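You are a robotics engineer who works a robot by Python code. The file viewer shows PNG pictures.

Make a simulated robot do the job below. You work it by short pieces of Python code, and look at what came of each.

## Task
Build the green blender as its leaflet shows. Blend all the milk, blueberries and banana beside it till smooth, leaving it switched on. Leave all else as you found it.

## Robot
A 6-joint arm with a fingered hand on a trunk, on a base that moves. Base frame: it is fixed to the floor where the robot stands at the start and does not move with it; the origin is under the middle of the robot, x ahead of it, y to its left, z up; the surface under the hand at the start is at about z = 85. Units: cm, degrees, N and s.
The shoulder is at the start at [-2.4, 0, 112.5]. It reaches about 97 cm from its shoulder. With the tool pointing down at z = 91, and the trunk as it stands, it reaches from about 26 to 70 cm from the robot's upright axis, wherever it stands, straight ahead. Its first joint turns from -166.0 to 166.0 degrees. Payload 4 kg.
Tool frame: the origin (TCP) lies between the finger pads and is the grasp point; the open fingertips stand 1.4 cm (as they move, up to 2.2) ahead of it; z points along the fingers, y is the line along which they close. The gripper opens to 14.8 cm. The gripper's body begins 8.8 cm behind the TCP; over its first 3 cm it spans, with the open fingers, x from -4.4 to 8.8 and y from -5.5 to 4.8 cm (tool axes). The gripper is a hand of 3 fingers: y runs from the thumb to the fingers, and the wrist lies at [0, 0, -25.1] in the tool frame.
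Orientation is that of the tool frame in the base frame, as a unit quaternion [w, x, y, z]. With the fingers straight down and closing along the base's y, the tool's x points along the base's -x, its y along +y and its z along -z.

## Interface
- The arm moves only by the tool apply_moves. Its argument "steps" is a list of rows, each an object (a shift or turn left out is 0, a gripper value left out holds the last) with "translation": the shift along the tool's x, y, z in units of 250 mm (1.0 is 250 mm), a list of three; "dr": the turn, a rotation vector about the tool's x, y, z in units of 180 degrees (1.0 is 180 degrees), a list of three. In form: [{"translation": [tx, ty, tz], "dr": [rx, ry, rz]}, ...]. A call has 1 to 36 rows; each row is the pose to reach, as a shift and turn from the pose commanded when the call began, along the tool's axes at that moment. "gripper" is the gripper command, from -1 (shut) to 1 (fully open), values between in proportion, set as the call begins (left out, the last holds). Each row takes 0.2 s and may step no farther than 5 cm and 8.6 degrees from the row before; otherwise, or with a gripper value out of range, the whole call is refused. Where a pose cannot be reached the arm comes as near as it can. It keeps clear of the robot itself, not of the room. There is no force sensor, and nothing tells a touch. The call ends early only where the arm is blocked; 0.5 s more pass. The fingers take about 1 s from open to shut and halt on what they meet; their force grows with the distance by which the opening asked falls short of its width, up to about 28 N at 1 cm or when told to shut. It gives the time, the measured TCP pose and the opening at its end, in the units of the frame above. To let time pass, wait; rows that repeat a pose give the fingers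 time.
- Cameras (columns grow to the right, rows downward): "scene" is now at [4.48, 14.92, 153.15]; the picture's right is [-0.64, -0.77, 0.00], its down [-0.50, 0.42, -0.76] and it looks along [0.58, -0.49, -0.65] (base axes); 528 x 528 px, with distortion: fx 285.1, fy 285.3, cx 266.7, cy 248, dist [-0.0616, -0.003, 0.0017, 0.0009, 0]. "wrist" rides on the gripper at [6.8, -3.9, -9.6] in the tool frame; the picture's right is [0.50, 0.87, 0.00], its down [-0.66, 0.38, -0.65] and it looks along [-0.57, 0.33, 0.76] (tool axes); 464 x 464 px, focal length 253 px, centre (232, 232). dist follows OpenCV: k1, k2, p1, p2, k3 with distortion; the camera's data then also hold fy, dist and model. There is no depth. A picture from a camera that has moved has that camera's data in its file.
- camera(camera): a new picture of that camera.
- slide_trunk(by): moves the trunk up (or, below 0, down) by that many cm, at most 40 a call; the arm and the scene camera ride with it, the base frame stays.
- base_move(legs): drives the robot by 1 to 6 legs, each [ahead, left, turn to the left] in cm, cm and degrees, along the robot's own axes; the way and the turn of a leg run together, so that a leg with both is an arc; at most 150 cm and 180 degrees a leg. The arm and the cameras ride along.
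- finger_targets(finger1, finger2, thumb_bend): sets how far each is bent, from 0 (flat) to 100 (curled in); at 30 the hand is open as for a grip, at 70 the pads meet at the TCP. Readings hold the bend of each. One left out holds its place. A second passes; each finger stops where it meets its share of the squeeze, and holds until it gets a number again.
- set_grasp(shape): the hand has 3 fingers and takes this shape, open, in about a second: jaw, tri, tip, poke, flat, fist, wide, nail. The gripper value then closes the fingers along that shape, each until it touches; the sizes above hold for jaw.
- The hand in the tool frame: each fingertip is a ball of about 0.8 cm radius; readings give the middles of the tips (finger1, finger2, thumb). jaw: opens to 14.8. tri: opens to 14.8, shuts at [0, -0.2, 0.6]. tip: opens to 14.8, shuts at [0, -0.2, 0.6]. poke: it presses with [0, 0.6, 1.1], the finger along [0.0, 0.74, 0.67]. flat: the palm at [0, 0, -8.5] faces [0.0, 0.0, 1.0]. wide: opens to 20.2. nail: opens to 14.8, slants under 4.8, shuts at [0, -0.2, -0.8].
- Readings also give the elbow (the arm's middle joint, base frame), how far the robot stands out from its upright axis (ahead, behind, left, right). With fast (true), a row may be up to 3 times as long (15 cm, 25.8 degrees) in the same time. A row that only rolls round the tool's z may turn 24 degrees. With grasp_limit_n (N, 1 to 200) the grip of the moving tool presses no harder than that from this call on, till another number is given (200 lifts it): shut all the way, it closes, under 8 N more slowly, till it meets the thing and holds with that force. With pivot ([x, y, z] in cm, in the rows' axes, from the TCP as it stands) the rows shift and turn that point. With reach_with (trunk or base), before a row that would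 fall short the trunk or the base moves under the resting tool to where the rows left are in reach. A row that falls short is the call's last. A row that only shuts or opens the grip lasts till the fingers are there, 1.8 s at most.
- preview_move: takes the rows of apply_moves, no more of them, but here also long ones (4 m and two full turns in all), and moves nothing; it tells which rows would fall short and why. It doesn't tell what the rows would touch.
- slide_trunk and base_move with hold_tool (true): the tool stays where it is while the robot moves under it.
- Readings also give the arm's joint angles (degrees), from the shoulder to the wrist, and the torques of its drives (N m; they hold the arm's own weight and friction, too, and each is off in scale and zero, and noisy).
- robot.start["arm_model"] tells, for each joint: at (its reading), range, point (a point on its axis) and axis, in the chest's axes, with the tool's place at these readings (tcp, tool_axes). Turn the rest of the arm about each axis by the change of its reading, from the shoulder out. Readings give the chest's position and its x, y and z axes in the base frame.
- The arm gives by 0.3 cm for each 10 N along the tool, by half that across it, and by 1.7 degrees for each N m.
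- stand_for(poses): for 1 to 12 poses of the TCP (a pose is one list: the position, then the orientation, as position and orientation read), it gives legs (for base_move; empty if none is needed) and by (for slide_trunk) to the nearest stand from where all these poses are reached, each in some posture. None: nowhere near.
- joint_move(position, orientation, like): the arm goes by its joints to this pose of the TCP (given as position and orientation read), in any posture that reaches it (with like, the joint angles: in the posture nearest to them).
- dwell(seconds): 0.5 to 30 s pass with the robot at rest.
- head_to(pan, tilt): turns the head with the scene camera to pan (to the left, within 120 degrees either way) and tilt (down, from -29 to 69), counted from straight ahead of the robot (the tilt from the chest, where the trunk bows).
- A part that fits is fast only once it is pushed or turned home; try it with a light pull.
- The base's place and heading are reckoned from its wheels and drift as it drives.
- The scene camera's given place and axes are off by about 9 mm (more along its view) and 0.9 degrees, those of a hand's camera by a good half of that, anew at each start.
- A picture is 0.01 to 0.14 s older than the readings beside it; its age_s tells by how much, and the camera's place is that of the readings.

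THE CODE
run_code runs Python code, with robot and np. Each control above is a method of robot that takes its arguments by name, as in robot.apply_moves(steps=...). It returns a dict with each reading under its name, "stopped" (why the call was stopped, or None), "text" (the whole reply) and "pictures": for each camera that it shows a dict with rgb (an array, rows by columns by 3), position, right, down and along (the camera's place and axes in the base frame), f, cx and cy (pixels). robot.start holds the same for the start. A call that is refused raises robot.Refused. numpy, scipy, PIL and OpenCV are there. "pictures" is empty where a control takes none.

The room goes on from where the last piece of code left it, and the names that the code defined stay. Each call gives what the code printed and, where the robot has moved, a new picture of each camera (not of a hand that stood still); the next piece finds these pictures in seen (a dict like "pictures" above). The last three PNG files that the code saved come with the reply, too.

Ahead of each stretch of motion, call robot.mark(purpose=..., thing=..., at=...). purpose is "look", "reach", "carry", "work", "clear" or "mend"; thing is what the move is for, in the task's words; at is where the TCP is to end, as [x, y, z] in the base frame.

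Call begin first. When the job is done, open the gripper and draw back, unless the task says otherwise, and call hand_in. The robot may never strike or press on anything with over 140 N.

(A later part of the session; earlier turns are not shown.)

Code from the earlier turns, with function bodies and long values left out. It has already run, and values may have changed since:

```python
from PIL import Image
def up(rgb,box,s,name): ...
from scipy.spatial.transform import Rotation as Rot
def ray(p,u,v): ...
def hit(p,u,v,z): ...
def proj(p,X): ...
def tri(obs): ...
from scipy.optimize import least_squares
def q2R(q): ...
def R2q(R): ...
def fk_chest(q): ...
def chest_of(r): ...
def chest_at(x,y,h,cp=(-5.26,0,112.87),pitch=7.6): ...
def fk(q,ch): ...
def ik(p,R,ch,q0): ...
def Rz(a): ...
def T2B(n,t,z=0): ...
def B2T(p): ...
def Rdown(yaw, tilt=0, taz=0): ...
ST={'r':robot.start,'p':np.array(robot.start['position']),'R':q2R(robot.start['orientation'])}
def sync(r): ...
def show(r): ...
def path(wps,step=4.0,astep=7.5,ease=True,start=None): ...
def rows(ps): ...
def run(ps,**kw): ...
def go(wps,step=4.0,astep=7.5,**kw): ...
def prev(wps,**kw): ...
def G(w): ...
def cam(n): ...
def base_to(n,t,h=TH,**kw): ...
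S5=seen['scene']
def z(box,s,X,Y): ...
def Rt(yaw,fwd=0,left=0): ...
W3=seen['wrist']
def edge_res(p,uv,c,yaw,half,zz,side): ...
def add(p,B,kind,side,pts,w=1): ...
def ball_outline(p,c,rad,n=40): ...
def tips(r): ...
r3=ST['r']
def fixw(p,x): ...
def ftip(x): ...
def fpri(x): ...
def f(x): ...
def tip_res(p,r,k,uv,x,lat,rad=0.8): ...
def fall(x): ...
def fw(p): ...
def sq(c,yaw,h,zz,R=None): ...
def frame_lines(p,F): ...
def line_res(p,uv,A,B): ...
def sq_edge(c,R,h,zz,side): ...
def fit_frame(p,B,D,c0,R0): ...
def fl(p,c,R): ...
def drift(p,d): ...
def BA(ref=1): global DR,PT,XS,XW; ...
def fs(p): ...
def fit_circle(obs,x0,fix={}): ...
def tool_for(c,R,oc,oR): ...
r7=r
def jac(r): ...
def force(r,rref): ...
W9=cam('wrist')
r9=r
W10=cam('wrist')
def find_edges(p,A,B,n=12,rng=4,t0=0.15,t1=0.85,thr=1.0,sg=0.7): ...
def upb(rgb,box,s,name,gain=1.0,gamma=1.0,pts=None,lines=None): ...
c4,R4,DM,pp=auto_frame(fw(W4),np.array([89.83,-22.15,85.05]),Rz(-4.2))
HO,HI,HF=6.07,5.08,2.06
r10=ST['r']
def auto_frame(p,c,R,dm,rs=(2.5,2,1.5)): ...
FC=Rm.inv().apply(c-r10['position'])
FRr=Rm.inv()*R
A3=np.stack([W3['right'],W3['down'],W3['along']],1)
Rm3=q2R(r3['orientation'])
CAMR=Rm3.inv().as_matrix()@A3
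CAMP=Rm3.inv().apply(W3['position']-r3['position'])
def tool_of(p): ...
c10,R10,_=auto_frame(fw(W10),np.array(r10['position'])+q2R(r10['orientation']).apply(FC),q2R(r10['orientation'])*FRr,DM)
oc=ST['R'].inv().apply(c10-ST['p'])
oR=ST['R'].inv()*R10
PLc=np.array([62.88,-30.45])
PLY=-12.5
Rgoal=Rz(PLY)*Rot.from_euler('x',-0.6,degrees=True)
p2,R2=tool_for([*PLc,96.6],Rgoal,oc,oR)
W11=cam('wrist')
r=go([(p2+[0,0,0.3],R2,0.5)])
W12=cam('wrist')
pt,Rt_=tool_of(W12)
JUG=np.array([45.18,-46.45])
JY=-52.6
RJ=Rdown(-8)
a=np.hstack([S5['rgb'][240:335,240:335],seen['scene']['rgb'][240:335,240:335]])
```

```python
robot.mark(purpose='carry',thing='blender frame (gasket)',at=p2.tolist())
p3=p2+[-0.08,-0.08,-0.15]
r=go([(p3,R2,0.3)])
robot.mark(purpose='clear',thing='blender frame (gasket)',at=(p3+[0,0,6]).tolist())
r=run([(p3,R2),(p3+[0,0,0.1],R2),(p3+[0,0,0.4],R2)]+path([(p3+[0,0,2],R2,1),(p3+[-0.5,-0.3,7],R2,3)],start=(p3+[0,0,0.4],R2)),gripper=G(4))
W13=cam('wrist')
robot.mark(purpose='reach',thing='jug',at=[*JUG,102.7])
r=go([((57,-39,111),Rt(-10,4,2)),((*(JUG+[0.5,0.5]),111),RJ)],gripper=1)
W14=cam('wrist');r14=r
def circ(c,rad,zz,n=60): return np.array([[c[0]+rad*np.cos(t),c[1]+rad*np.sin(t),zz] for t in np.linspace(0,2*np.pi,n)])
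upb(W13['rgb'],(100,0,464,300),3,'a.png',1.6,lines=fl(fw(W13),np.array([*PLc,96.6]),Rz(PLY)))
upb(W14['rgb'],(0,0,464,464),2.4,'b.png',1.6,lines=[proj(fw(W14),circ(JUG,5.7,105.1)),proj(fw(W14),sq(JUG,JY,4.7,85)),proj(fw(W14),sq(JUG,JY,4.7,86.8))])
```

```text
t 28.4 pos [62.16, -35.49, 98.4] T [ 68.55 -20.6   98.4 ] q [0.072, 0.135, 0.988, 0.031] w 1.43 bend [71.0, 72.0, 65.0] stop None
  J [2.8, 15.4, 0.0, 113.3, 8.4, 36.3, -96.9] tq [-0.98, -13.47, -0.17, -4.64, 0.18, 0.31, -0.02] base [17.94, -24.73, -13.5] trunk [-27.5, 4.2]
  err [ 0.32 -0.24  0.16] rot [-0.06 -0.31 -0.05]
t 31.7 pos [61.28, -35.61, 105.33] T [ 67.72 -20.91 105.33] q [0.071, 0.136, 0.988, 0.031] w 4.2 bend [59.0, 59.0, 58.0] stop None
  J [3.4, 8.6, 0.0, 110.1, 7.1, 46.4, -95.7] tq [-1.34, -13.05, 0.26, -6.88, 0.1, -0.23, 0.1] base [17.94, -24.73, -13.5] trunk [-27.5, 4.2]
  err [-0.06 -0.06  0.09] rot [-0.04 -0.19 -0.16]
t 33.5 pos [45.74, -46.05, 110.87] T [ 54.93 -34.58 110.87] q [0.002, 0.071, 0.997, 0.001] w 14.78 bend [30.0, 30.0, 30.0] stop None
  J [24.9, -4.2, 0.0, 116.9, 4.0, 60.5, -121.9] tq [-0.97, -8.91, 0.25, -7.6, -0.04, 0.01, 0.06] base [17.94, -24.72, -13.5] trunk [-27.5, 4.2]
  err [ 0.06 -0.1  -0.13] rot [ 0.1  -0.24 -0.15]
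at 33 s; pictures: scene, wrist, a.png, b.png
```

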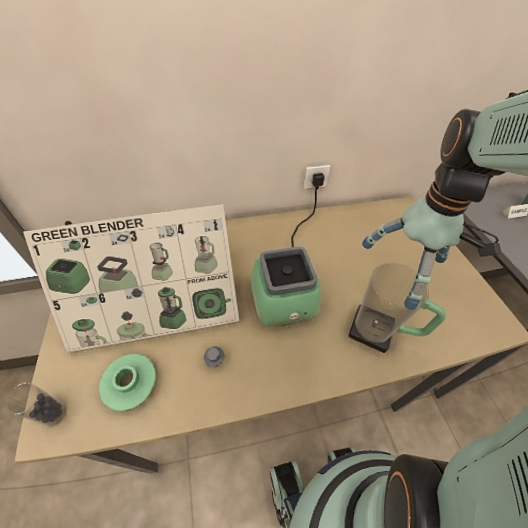

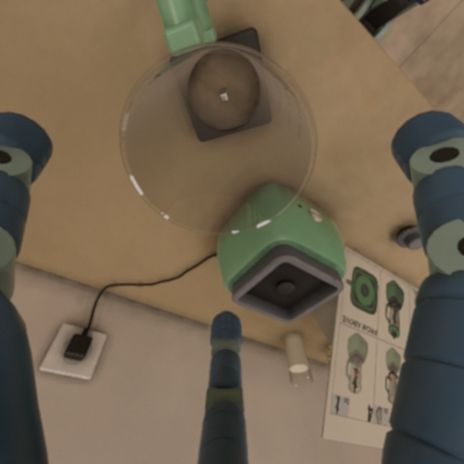

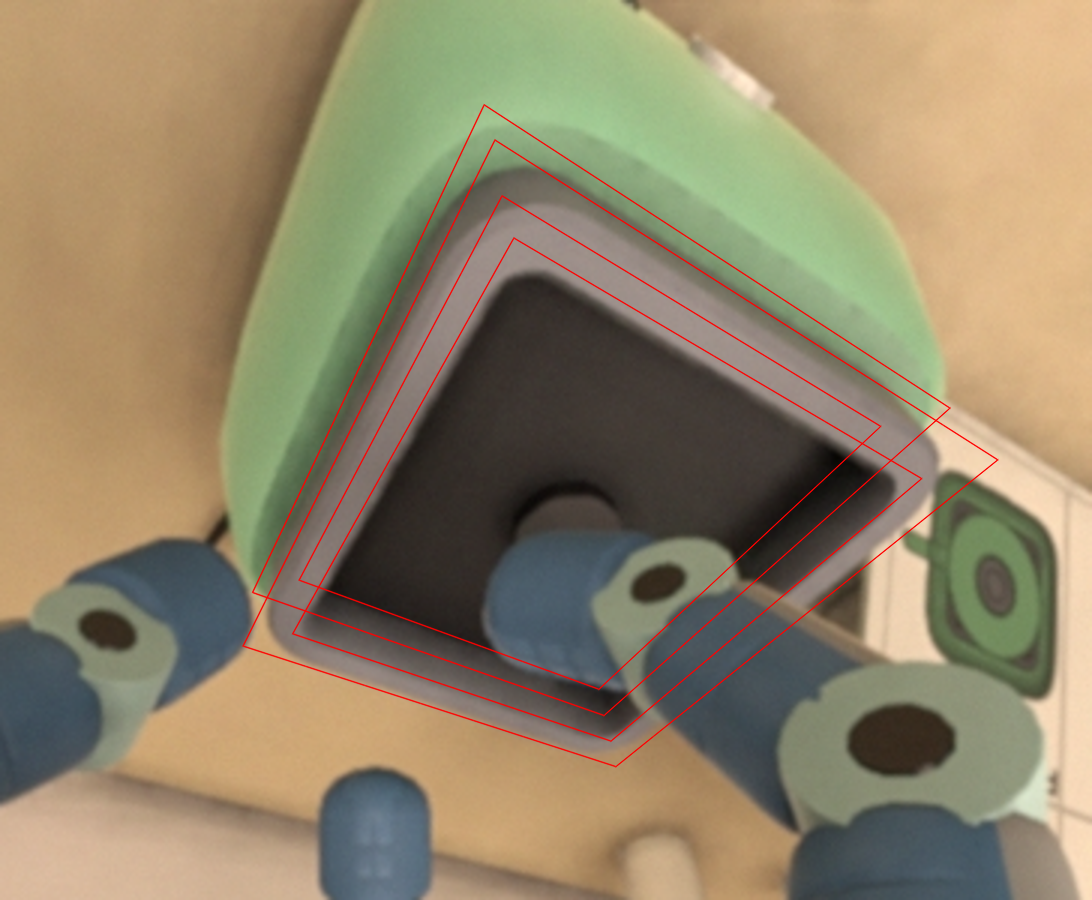

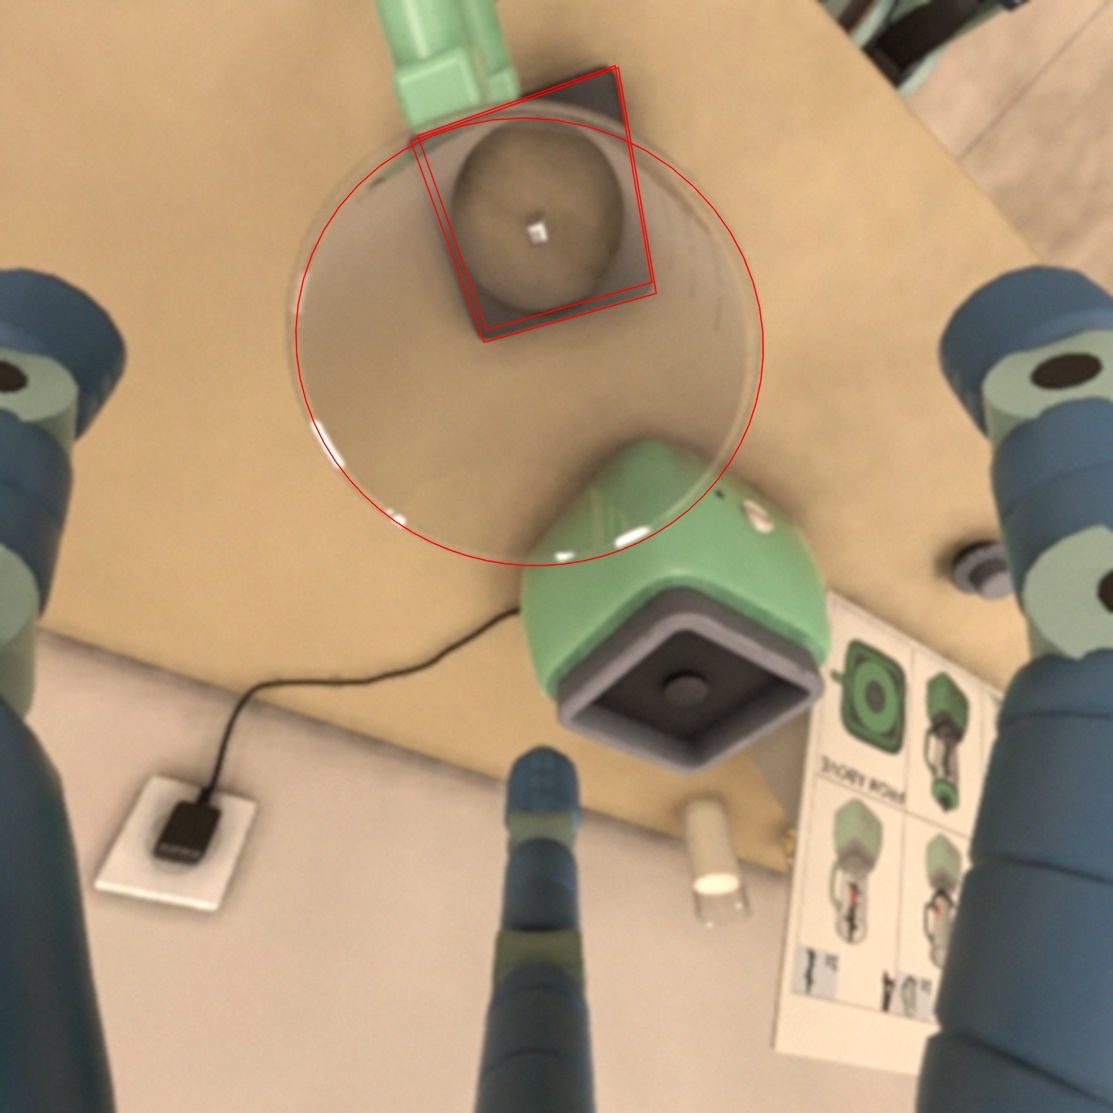

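```python
S7=seen['scene']
D={('bo','R'):[(445,228),(370,375),(290,545)],('bo','N'):[(590,185),(750,290),(890,395)],('to','R'):[(460,250),(380,400),(280,590)],('to','N'):[(610,220),(760,318),(900,420)],('ti','R'):[(480,310),(410,440),(330,585)],('ti','N'):[(580,285),(720,372),(860,462)],('to','F'):[(330,670),(450,712),(570,748)],('to','L'):[(835,590),(910,515)],('ti','L'):[(800,590),(880,510)]}
c13,R13=fit_frame(fw(W13),((100,0),3),D,[62.9,-30.5,96.6],Rz(-12.5))
def frame_flat(ps,c,yaw,zb=96.6):
    for rg in (3,2,1.5):
        DD=[]
        for p,edges in ps:
            for k,s_ in edges:
                h,zz={'bo':(HO,0),'to':(HO,HF),'ti':(HI,HF)}[k]
                DD+=[(p,uv,h,zz,s_) for uv in find_edges(p,*sq_edge(np.array([*c,zb]),Rz(yaw),h,zz,s_),rng=rg,t0=.2,t1=.8,thr=2)]
        s=least_squares(lambda x:[line_res(p,uv,*sq_edge(np.array([x[0],x[1],zb]),Rz(x[2]),h,zz,s_)) for p,uv,h,zz,s_ in DD],[*c,yaw],loss='soft_l1',f_scale=.4);c=s.x[:2];yaw=s.x[2]
    print(s.x,np.median(np.abs(s.fun)).round(2));return s.x
ED=[('bo','R'),('bo','N'),('ti','R'),('ti','N'),('to','F'),('to','L')]
frame_flat([(fw(W13),ED)],c13[:2],-12.5);F14=frame_flat([(fw(W14),ED)],PLc,-12.5);frame_flat([(fs(S7),[('bo','N'),('ti','N'),('to','F'),('to','L'),('to','R')])],PLc,-12.5)
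print('coupler',hit(fw(W14),*z((0,0),2.4,686,688),97.78),hit(fw(W13),*z((100,0),3,568,538),97.78))
rim=[(fw(W14),z((0,0),2.4,*q)) for q in [(289,330),(312,225),(400,132),(520,99),(640,133),(735,232),(761,345),(735,450),(630,545),(540,566),(400,527),(315,435)]]
fit_circle(rim,[45,-45,105.1,5.6],{2:105.1})
print('pin',hit(fw(W14),*z((0,0),2.4,538,232),89.45))
upb(W14['rgb'],(205,230,365,340),7,'a.png',1.6,lines=fl(fw(W14),np.array([*F14[:2],96.6]),Rz(F14[2])))
upb(W14['rgb'],(160,10,290,150),7,'b.png',1.6)
Image.fromarray(W14['rgb']).crop((270,250,420,450)).resize((900,1200),Image.BICUBIC).rotate(180).point(lambda v:min(255,int(v*1.5))).save('c.png')
```

```text
[ 63.31 -30.12  96.12   0.88  -1.69  -0.77] 1.0456431454965442
[ 63.22 -29.95 -12.79] 0.3
[ 63.   -30.47 -12.9 ] 0.37
[ 62.03 -30.27 -11.56] 0.45
coupler [ 62.36 -30.86  97.78] [ 62.86 -30.53  97.78]
circle [ 45.1  -46.57 105.1    5.79] T [ 54.42 -35.23 105.1 ] 0.04
pin [ 45.06 -46.64  89.45]
at 33 s; pictures: a.png, b.png, c.png
```

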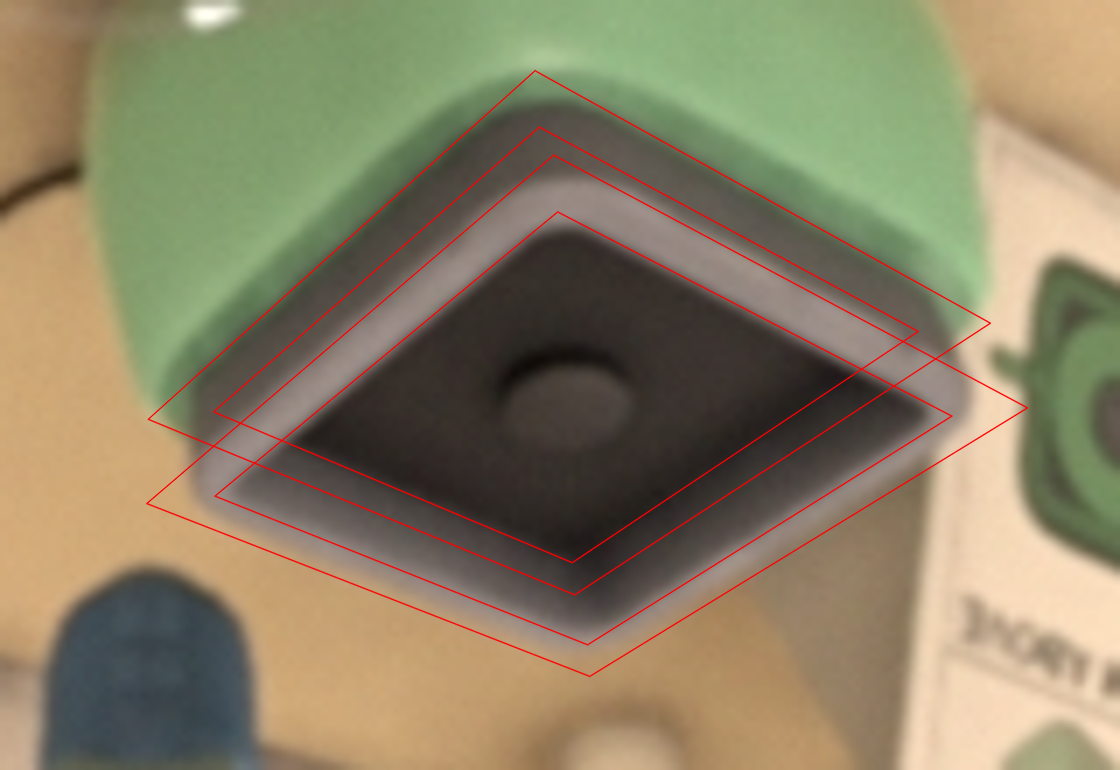

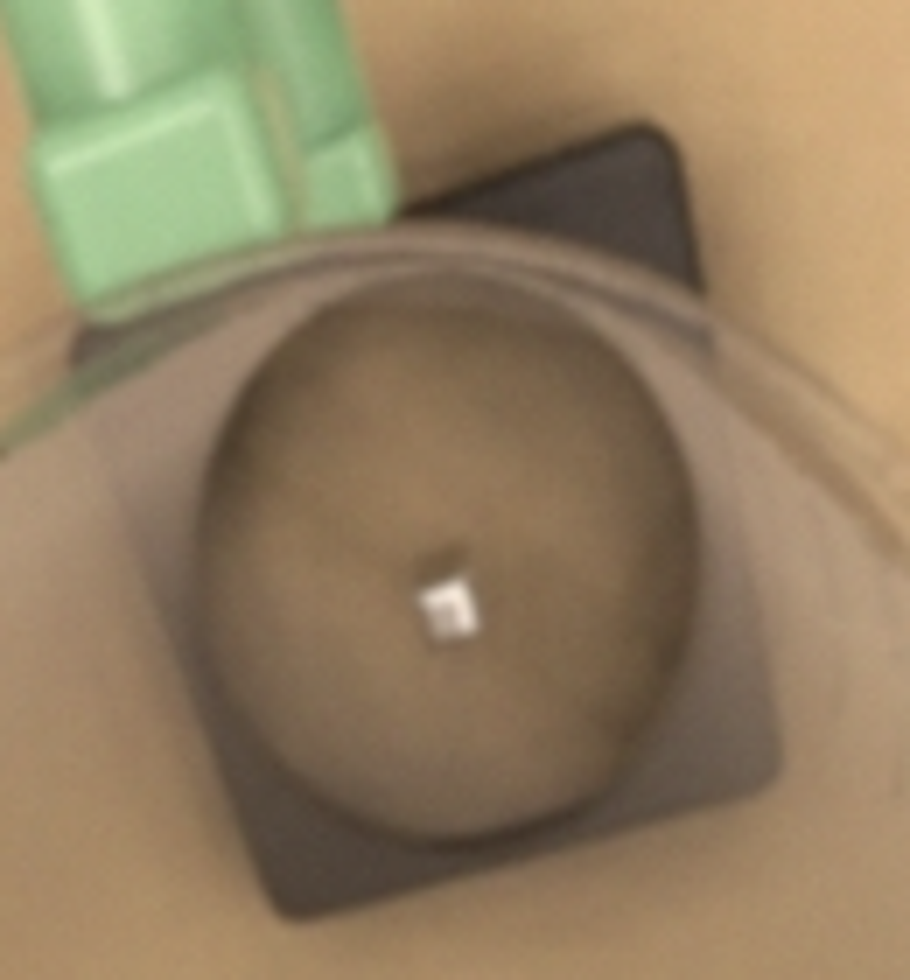

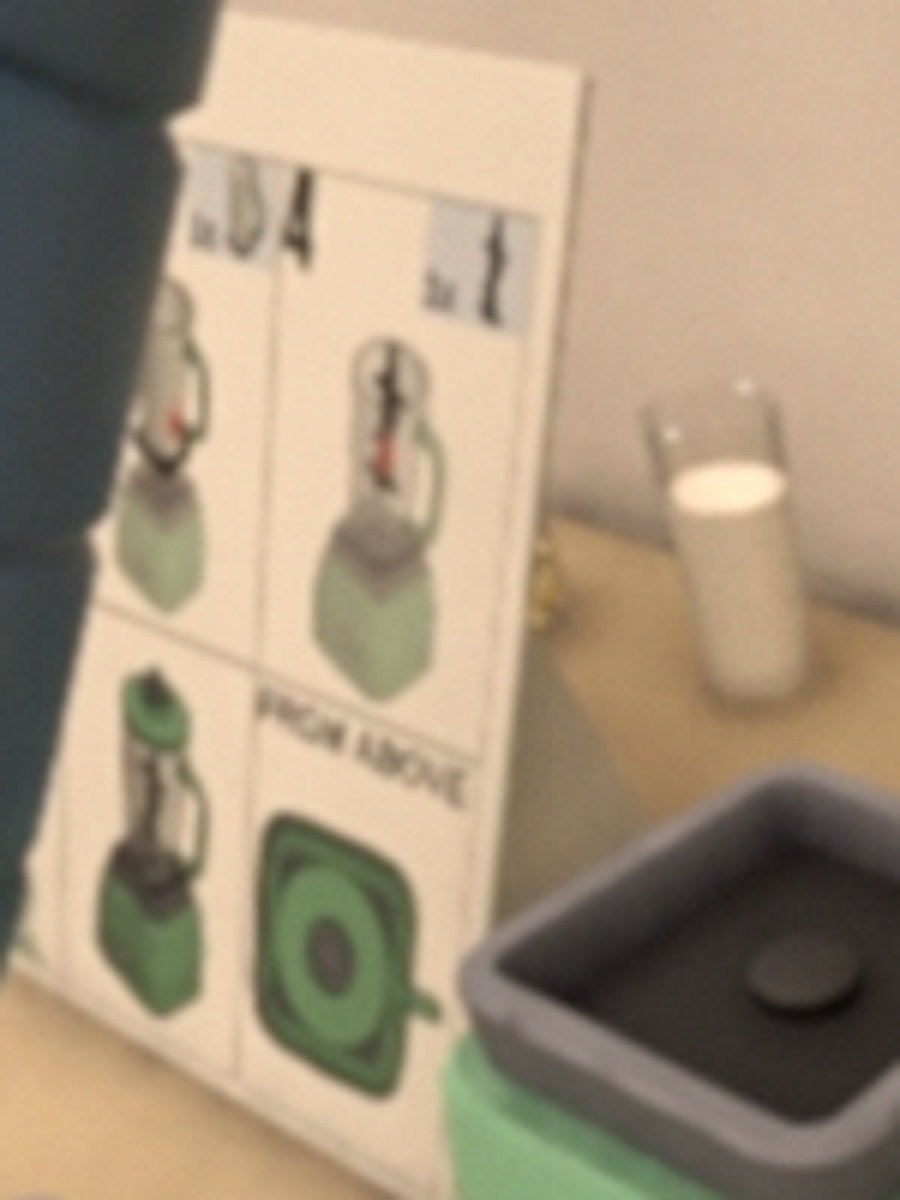

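```python
JUG=np.array([45.1,-46.55])
r=go([((*JUG,106),RJ,3),((*JUG,102.7),RJ,2)])
rj0=r
W15=cam('wrist')
r=run([(np.array([*JUG,102.7]),RJ)]*3,gripper=-1,grasp_limit_n=28)
print(r['fingertips']);rj1=r
W16=cam('wrist')
upb(W15['rgb'],(0,0,464,464),2,'a.png',1.6,lines=[proj(fw(W15),circ(JUG,5.79,105.1)),proj(fw(W15),sq(JUG,JY,4.7,86.8))])
upb(W16['rgb'],(0,0,464,464),2,'b.png',1.6,lines=[proj(fw(W16),circ(JUG,5.79,105.1)),proj(fw(W16),sq(JUG,JY,4.7,86.8))])
upb(cam('scene')['rgb'],(330,210,490,370),6,'c.png')
```

```text
t 34.6 pos [45.18, -46.61, 102.6] T [ 54.51 -35.25 102.6 ] q [0.001, 0.072, 0.997, 0.001] w 14.78 bend [30.0, 30.0, 30.0] stop None
  J [25.3, 2.6, 0.0, 124.3, 4.8, 46.4, -123.7] tq [-1.15, -10.64, -0.19, -5.86, 0.11, -0.14, 0.12] base [17.94, -24.73, -13.5] trunk [-27.5, 4.2]
  err [ 0.08 -0.06 -0.1 ] rot [ 0.11 -0.12 -0.26]
t 37.2 pos [45.15, -46.6, 102.57] T [ 54.48 -35.25 102.57] q [0.002, 0.072, 0.997, 0.003] w 10.35 bend [42.0, 42.0, 42.0] stop None
  J [25.4, 2.6, 0.0, 124.3, 5.0, 46.4, -123.9] tq [-0.49, -11.26, 0.14, -6.48, 0.05, -0.07, -0.02] base [17.94, -24.73, -13.5] trunk [-27.5, 4.2]
  err [ 0.05 -0.05 -0.13] rot [ 0.33 -0.25 -0.26]
[[5.29, 3.09, 0.58], [-5.22, 3.03, 0.51], [0.03, -6.01, 0.44]]
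at 37 s; pictures: scene, wrist, a.png, b.png, c.png
```

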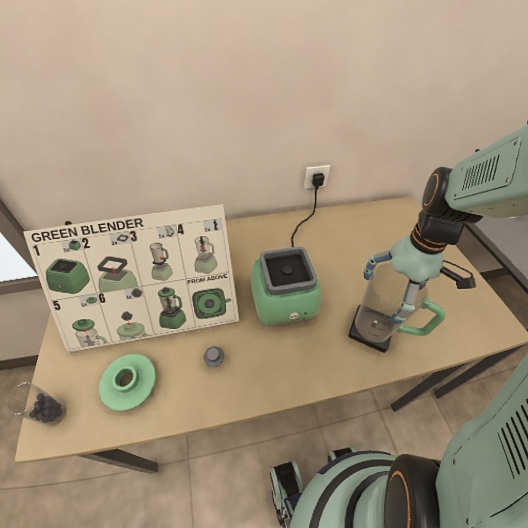

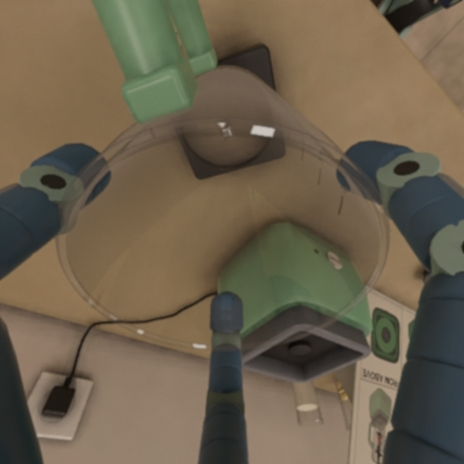

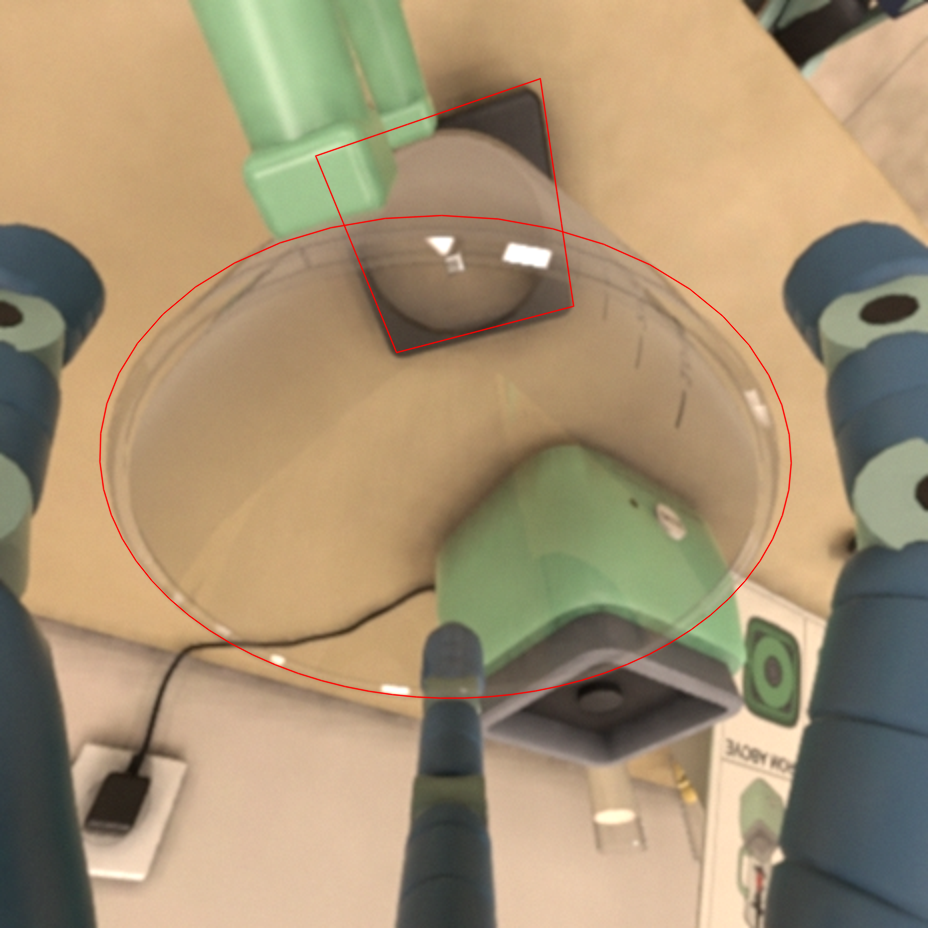

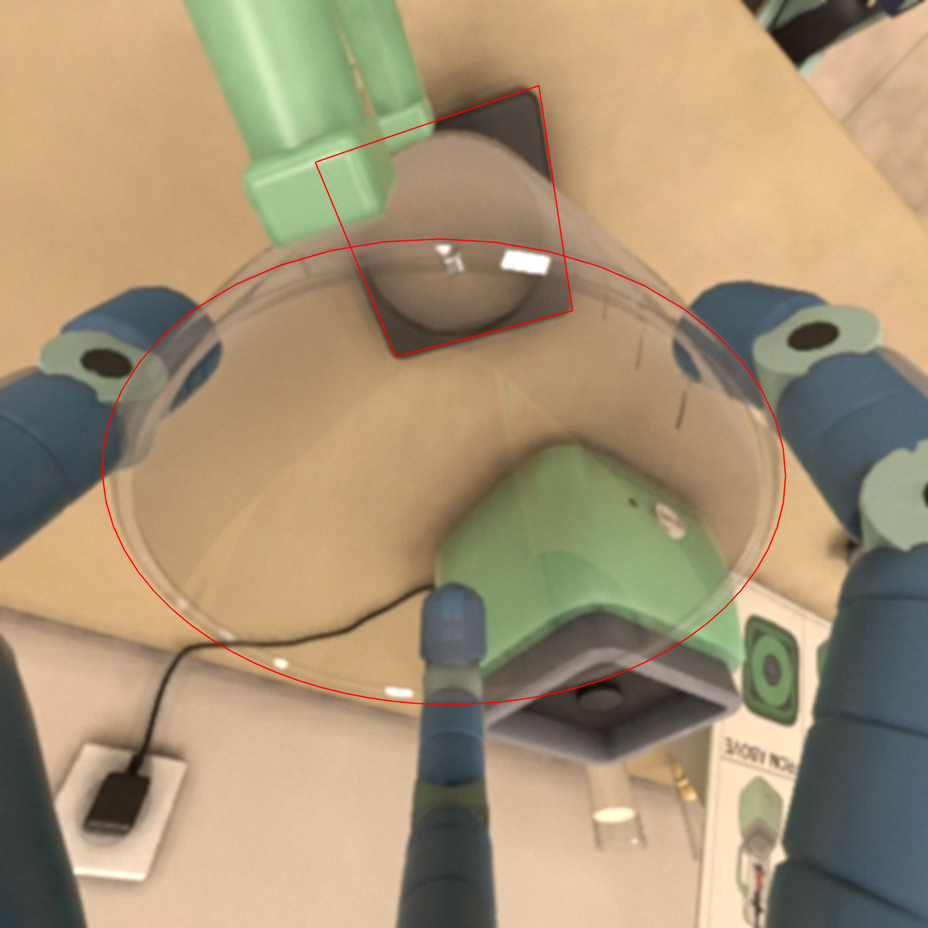

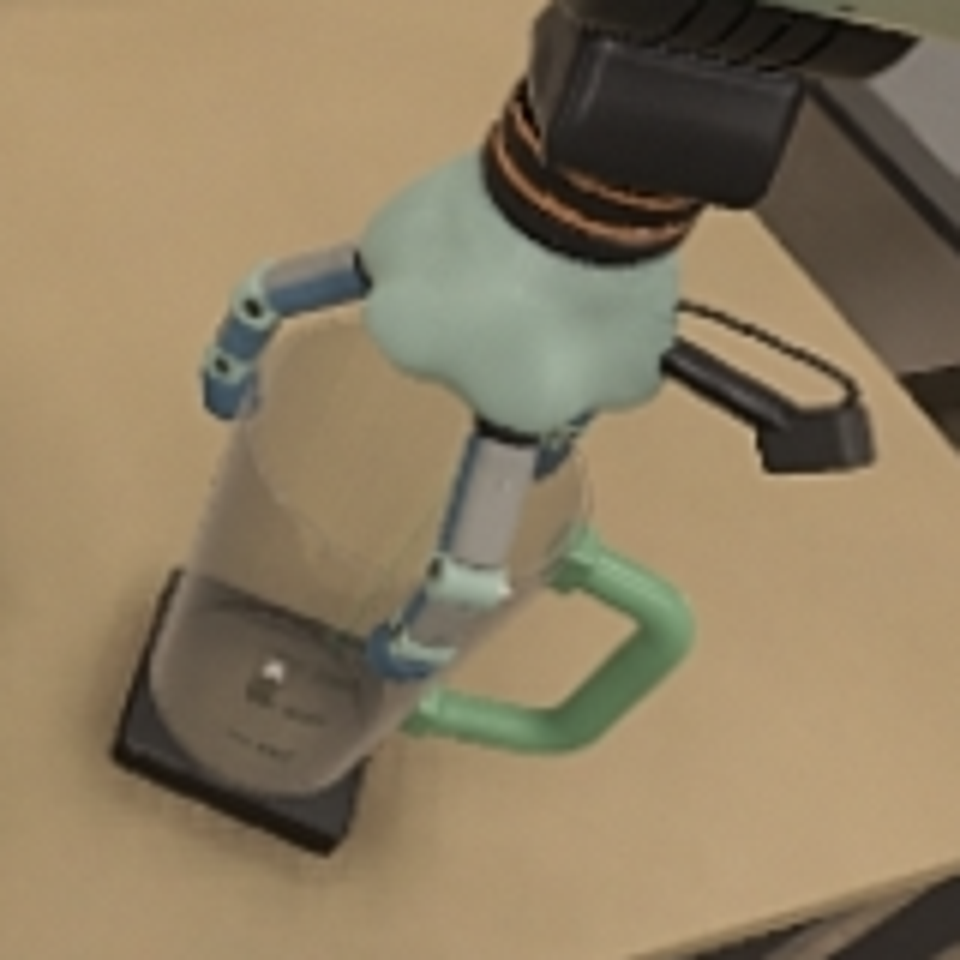

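```python
def wcam(p,pos=None,R=None):
    # wrist picture with its pose taken from the mean of the commanded and the read pose, mount corrected
    pt,Rt_=tool_of(p)
    if pos is None:
        r=ST['r'];pos=(pt+np.array(r['position'])+ST['p'])/3;R=Rot.concatenate([Rt_,q2R(r['orientation']),ST['R']]).mean()
    q=dict(p);q['position']=pos+R.apply(CAMP);q['right'],q['down'],q['along']=(R.as_matrix()@CAMR).T
    q=fw(q);q['tp']=pos;q['tR']=R;return q
C16=wcam(W16)
FC0=np.array([62.95,-30.35]);FY=-12.7
RJ2=Rz(FY-JY)*RJ
robot.mark(purpose='carry',thing='jug',at=[*FC0,114.7])
r=go([((*JUG,105),RJ,1.5),((*(JUG+[0.5,0.5]),113),Rz(6)*RJ,3),((*(JUG+[4,4]),119.5),Rz(18)*RJ,3.5),((*(FC0-[3,3]),119.5),Rz(-4)*RJ2,3.5),((*FC0,117.6),RJ2,2)])
print(r['fingertips'],force(r,r14));rj2=r
C17=wcam(cam('wrist'));S8=cam('scene')
zf=85+117.6-102.7
upb(C17['rgb'],(120,0,340,240),5,'a.png',1.8,lines=[proj(C17,sq(FC0,FY,4.7,zf+1.8)),proj(C17,sq(FC0,FY,5.9,98.65))])
upb(S8['rgb'],(235,170,365,330),7,'b.png',1.2,lines=[proj(fs(S8),sq(FC0,FY,4.7,zf))])
```

```text
t 40.9 pos [63.04, -30.44, 117.56] T [ 68.27 -15.48 117.56] q [0.004, -0.274, 0.962, 0.0] w 10.36 bend [41.0, 42.0, 43.0] stop None
  J [-6.3, 7.8, 0.0, 89.2, -0.8, 75.2, -128.9] tq [-2.13, -15.16, -0.02, -8.65, 0.04, -0.11, 0.11] base [17.94, -24.72, -13.5] trunk [-27.5, 4.2]
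  err [ 0.09 -0.09 -0.04] rot [ 0.13 -0.44 -0.1 ]
[[5.29, 3.09, 0.58], [-5.02, 3.13, 0.56], [0.0, -5.9, 0.67]] [-0.15 -0.55 -6.29]
at 41 s; pictures: scene, wrist, a.png, b.png
```

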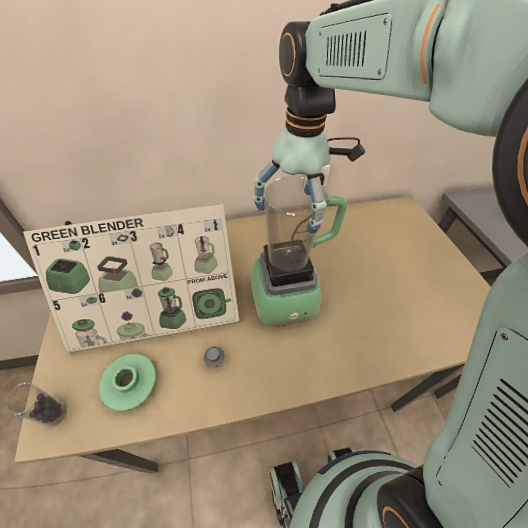

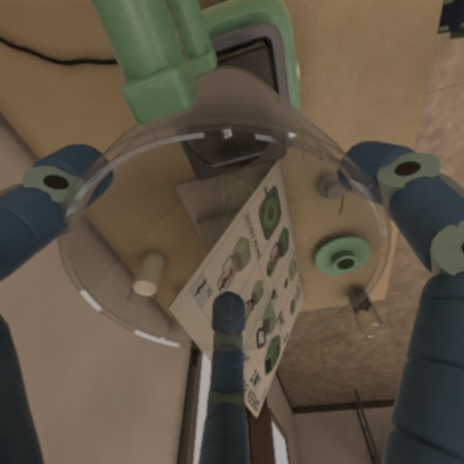

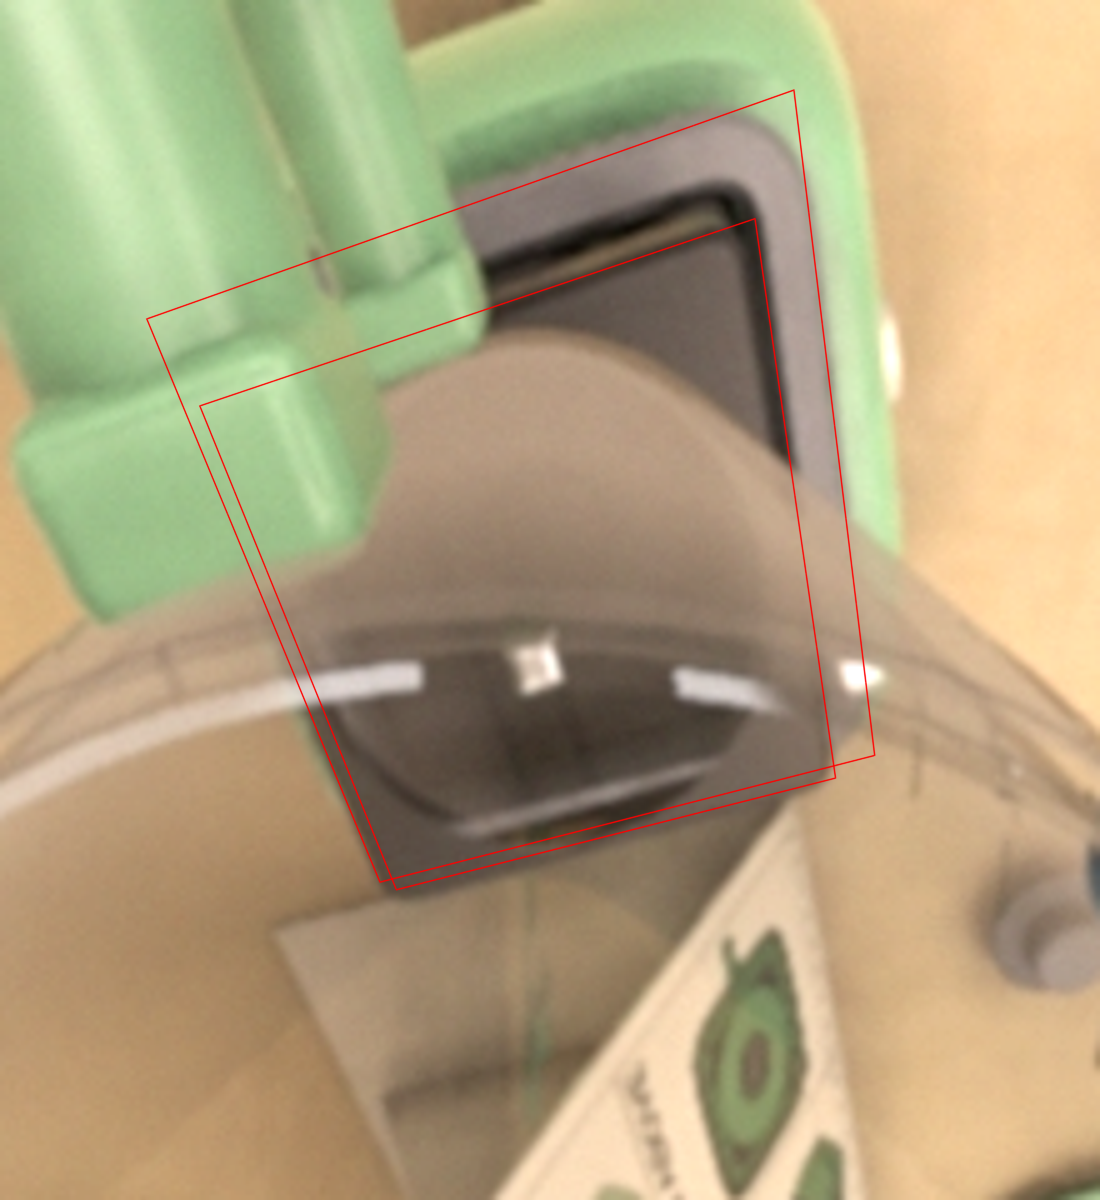

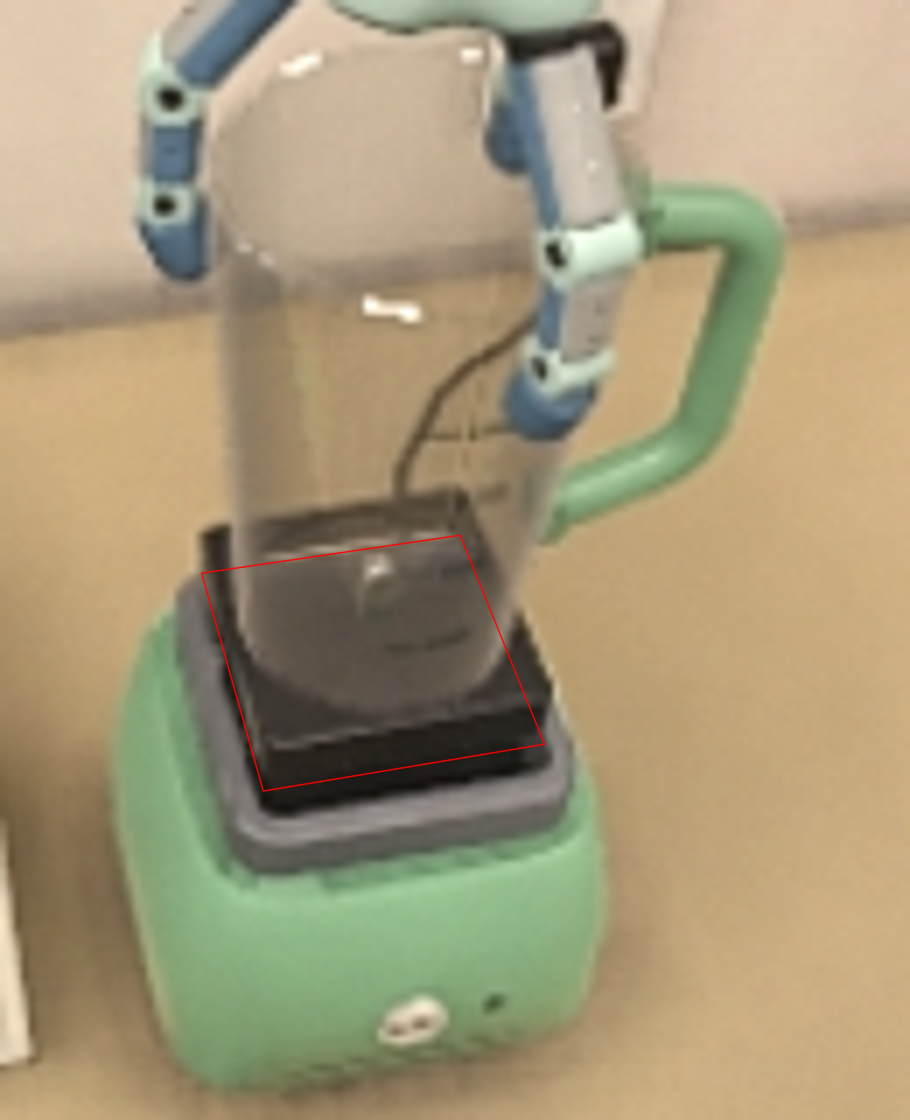

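```python
Bx=((120,0),5)
def loc(p,B,q,zz): return Rz(-FY).apply(hit(p,*z(*B,*q),zz)-[*FC0,0])[:2]
print('frame in R',[loc(C17,Bx,q,98.65) for q in [(495,265),(700,186)]],'N',[loc(C17,Bx,q,98.65) for q in [(757,225),(792,450)]])
print('frame out R',[loc(C17,Bx,q,98.65) for q in [(470,200),(690,120)]],'N',[loc(C17,Bx,q,98.65) for q in [(803,200),(840,470)]])
print('foot top R',[loc(C17,Bx,q,zf+1.8) for q in [(497,312),(700,238)]],'N',[loc(C17,Bx,q,zf+1.8) for q in [(745,260),(772,430)]],'L',[loc(C17,Bx,q,zf+1.8) for q in [(430,890),(780,797)]])
print('pin',loc(C17,Bx,(537,668),zf+4.45))
Bs=((235,170),7)
print('scene foot',[loc(fs(S8),Bs,q,zf+1.8) for q in [(268,742),(553,697),(198,532),(465,488)]],'frame',[loc(fs(S8),Bs,q,98.65) for q in [(300,815),(520,779),(205,640),(228,740)]])
```

```text
frame in R [array([-0.44, -4.96]), array([-4.16, -5.08])] N [array([-5.01, -4.28]), array([-5.06, -0.64])]
frame out R [array([-0.3 , -5.96]), array([-4.18, -5.98])] N [array([-5.84, -4.41]), array([-5.91, -0.05])]
foot top R [array([-0.5 , -4.61]), array([-3.84, -4.69])] N [array([-4.46, -4.22]), array([-4.49, -1.77])] L [array([4.  , 4.91]), array([-3.57,  4.81])]
pin [0.15 0.1 ]
scene foot [array([-4.16,  4.48]), array([-4.21, -4.89]), array([4.99, 4.78]), array([ 5.26, -4.85])] frame [array([-5.01,  3.49]), array([-5.06, -3.94]), array([2.72, 4.96]), array([-1.63,  5.11])]
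at 41 s; pictures: none, as the robot has not moved
```

```python
pj=np.array([*FC0,114.7])+Rz(FY).apply([-0.2,-0.05,0])
r=go([(pj+[0,0,2.0],RJ2,0.6),(pj+[0,0,0.3],RJ2,0.45)])
print(force(r,rj2));
if r['position'][2]<115.25:
    robot.mark(purpose='work',thing='jug',at=pj.tolist())
    r=go([(pj+[0,0,-0.8],RJ2,0.3)]);print(force(r,rj2),r['fingertips'])
C18=cam('wrist');S9=cam('scene');rj3=r
upb(C18['rgb'],(120,0,340,240),5,'a.png',1.8)
upb(S9['rgb'],(235,170,365,330),7,'b.png',1.2)
```

```text
t 42.5 pos [62.82, -30.44, 114.99] T [ 68.06 -15.53 114.99] q [0.003, -0.273, 0.962, -0.001] w 10.36 bend [41.0, 42.0, 43.0] stop None
  J [-6.3, 8.2, 0.0, 92.9, -0.9, 71.1, -128.7] tq [-1.64, -16.37, -0.03, -9.05, 0.04, -0.2, 0.09] base [17.94, -24.73, -13.5] trunk [-27.5, 4.2]
  err [ 0.08 -0.09 -0.01] rot [-0.02 -0.36 -0.21]
[-0.27  0.16 -1.43]
t 43.4 pos [62.89, -30.46, 114.61] T [ 68.13 -15.53 114.61] q [0.003, -0.275, 0.962, 0.0] w 10.35 bend [41.0, 42.0, 43.0] stop None
  J [-6.1, 8.5, 0.0, 93.2, -0.7, 70.4, -129.0] tq [-1.73, -6.25, 0.19, -2.34, 0.2, 0.53, 0.03] base [17.95, -24.73, -13.5] trunk [-27.5, 4.2]
  err [ 0.15 -0.11  0.71] rot [ 0.09 -0.33  0.01]
[ 2.27 -0.84 17.06] [[5.21, 3.06, 0.6], [-5.02, 3.13, 0.56], [0.0, -5.9, 0.67]]
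at 43 s; pictures: scene, wrist, a.png, b.png
```

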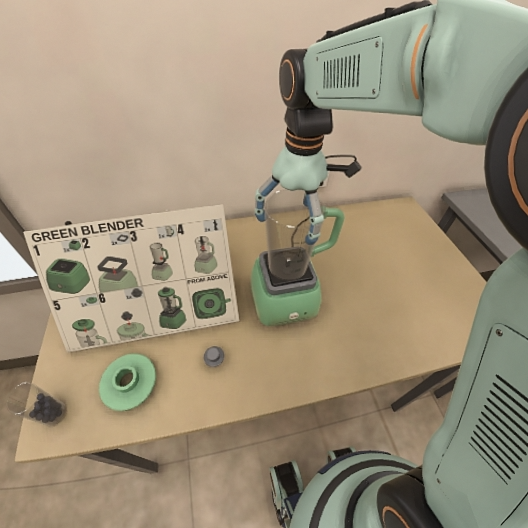

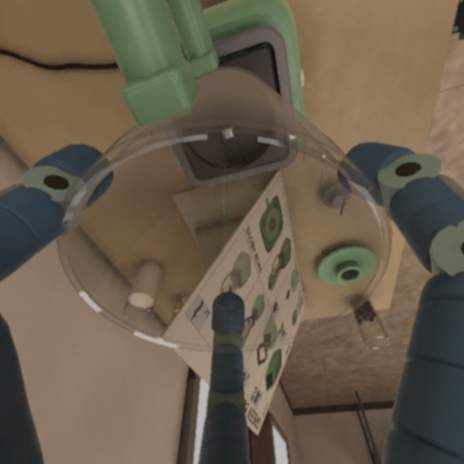

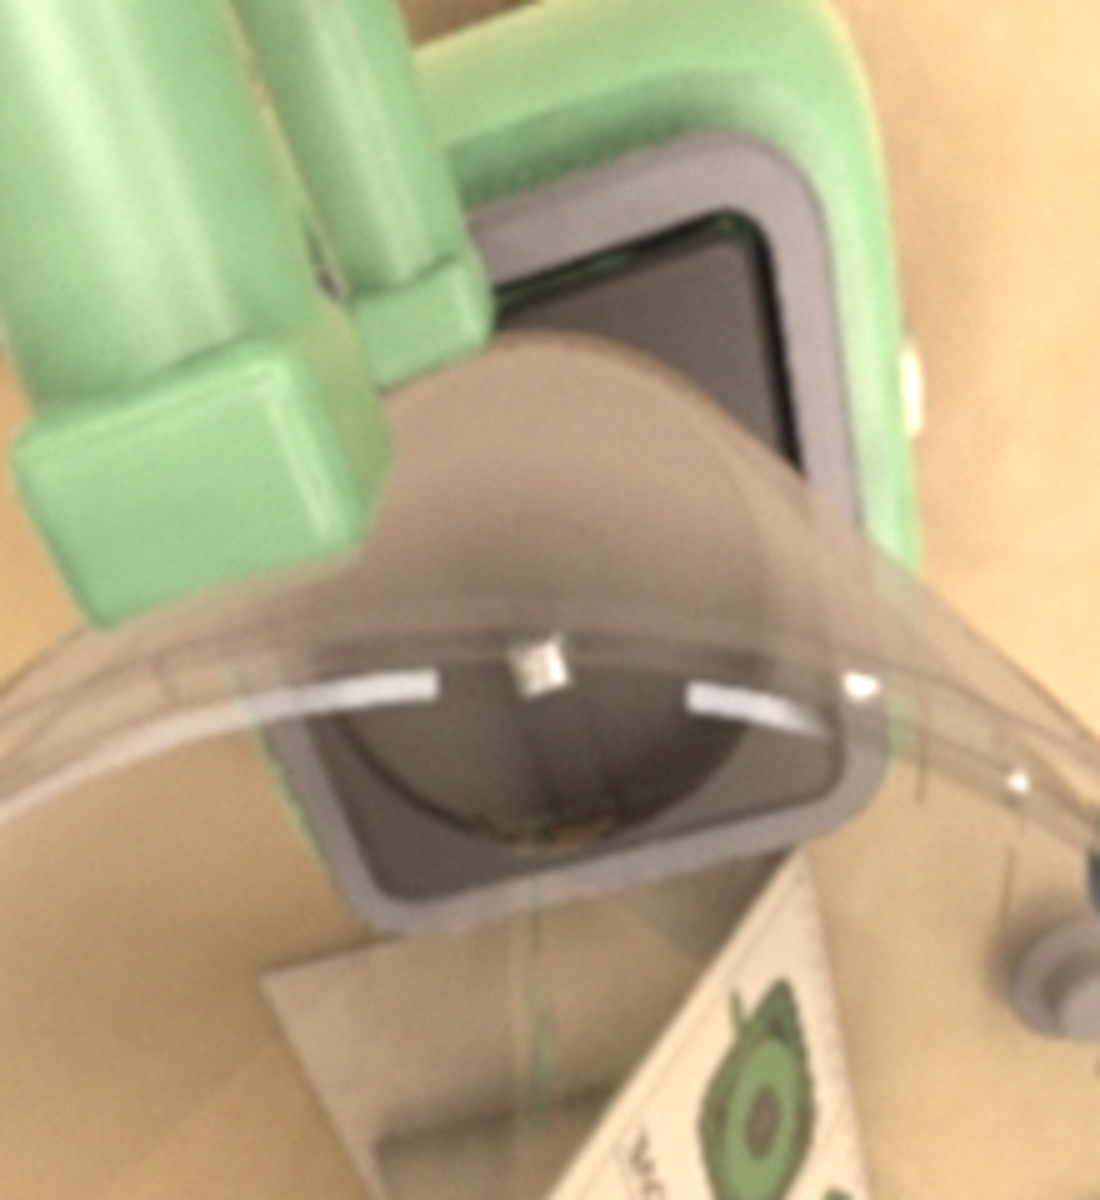

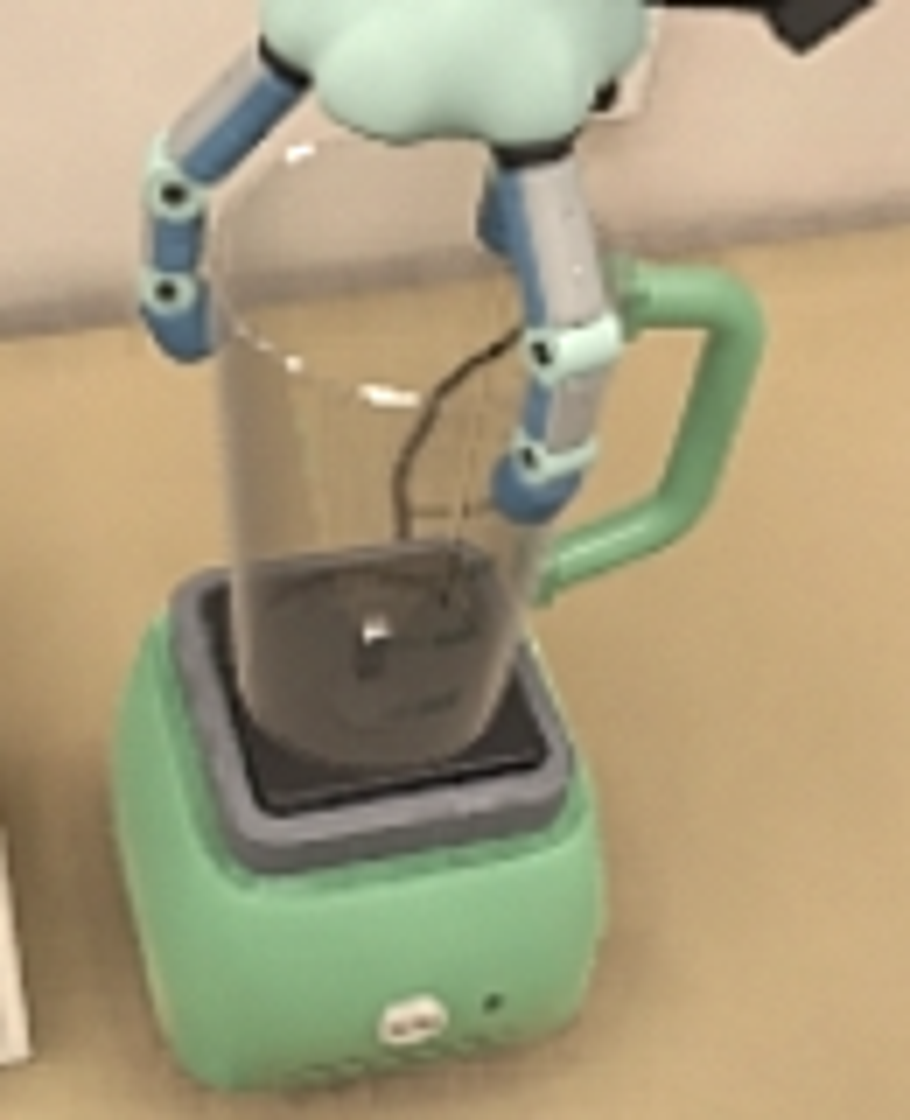

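```python
r=go([(pj+[0,0,0.35],RJ2,0.5)]);print(force(r,rj2),r['fingertips'])
upb(cam('scene')['rgb'],(235,170,365,330),7,'b.png',1.2)
```

```text
t 44.4 pos [62.97, -30.44, 115.1] T [ 68.2  -15.49 115.1 ] q [0.002, -0.273, 0.962, -0.001] w 10.39 bend [41.0, 42.0, 43.0] stop None
  J [-6.3, 8.2, 0.0, 92.8, -0.9, 71.1, -128.8] tq [-1.85, -15.85, 0.01, -9.26, 0.04, -0.05, 0.01] base [17.94, -24.72, -13.5] trunk [-27.5, 4.2]
  err [ 0.23 -0.09  0.05] rot [-0.05 -0.25 -0.21]
[ 0.23  0.05 -1.81] [[5.23, 3.11, 0.65], [-5.25, 3.23, 0.57], [0.0, -5.9, 0.67]]
at 44 s; pictures: scene, wrist, b.png
```

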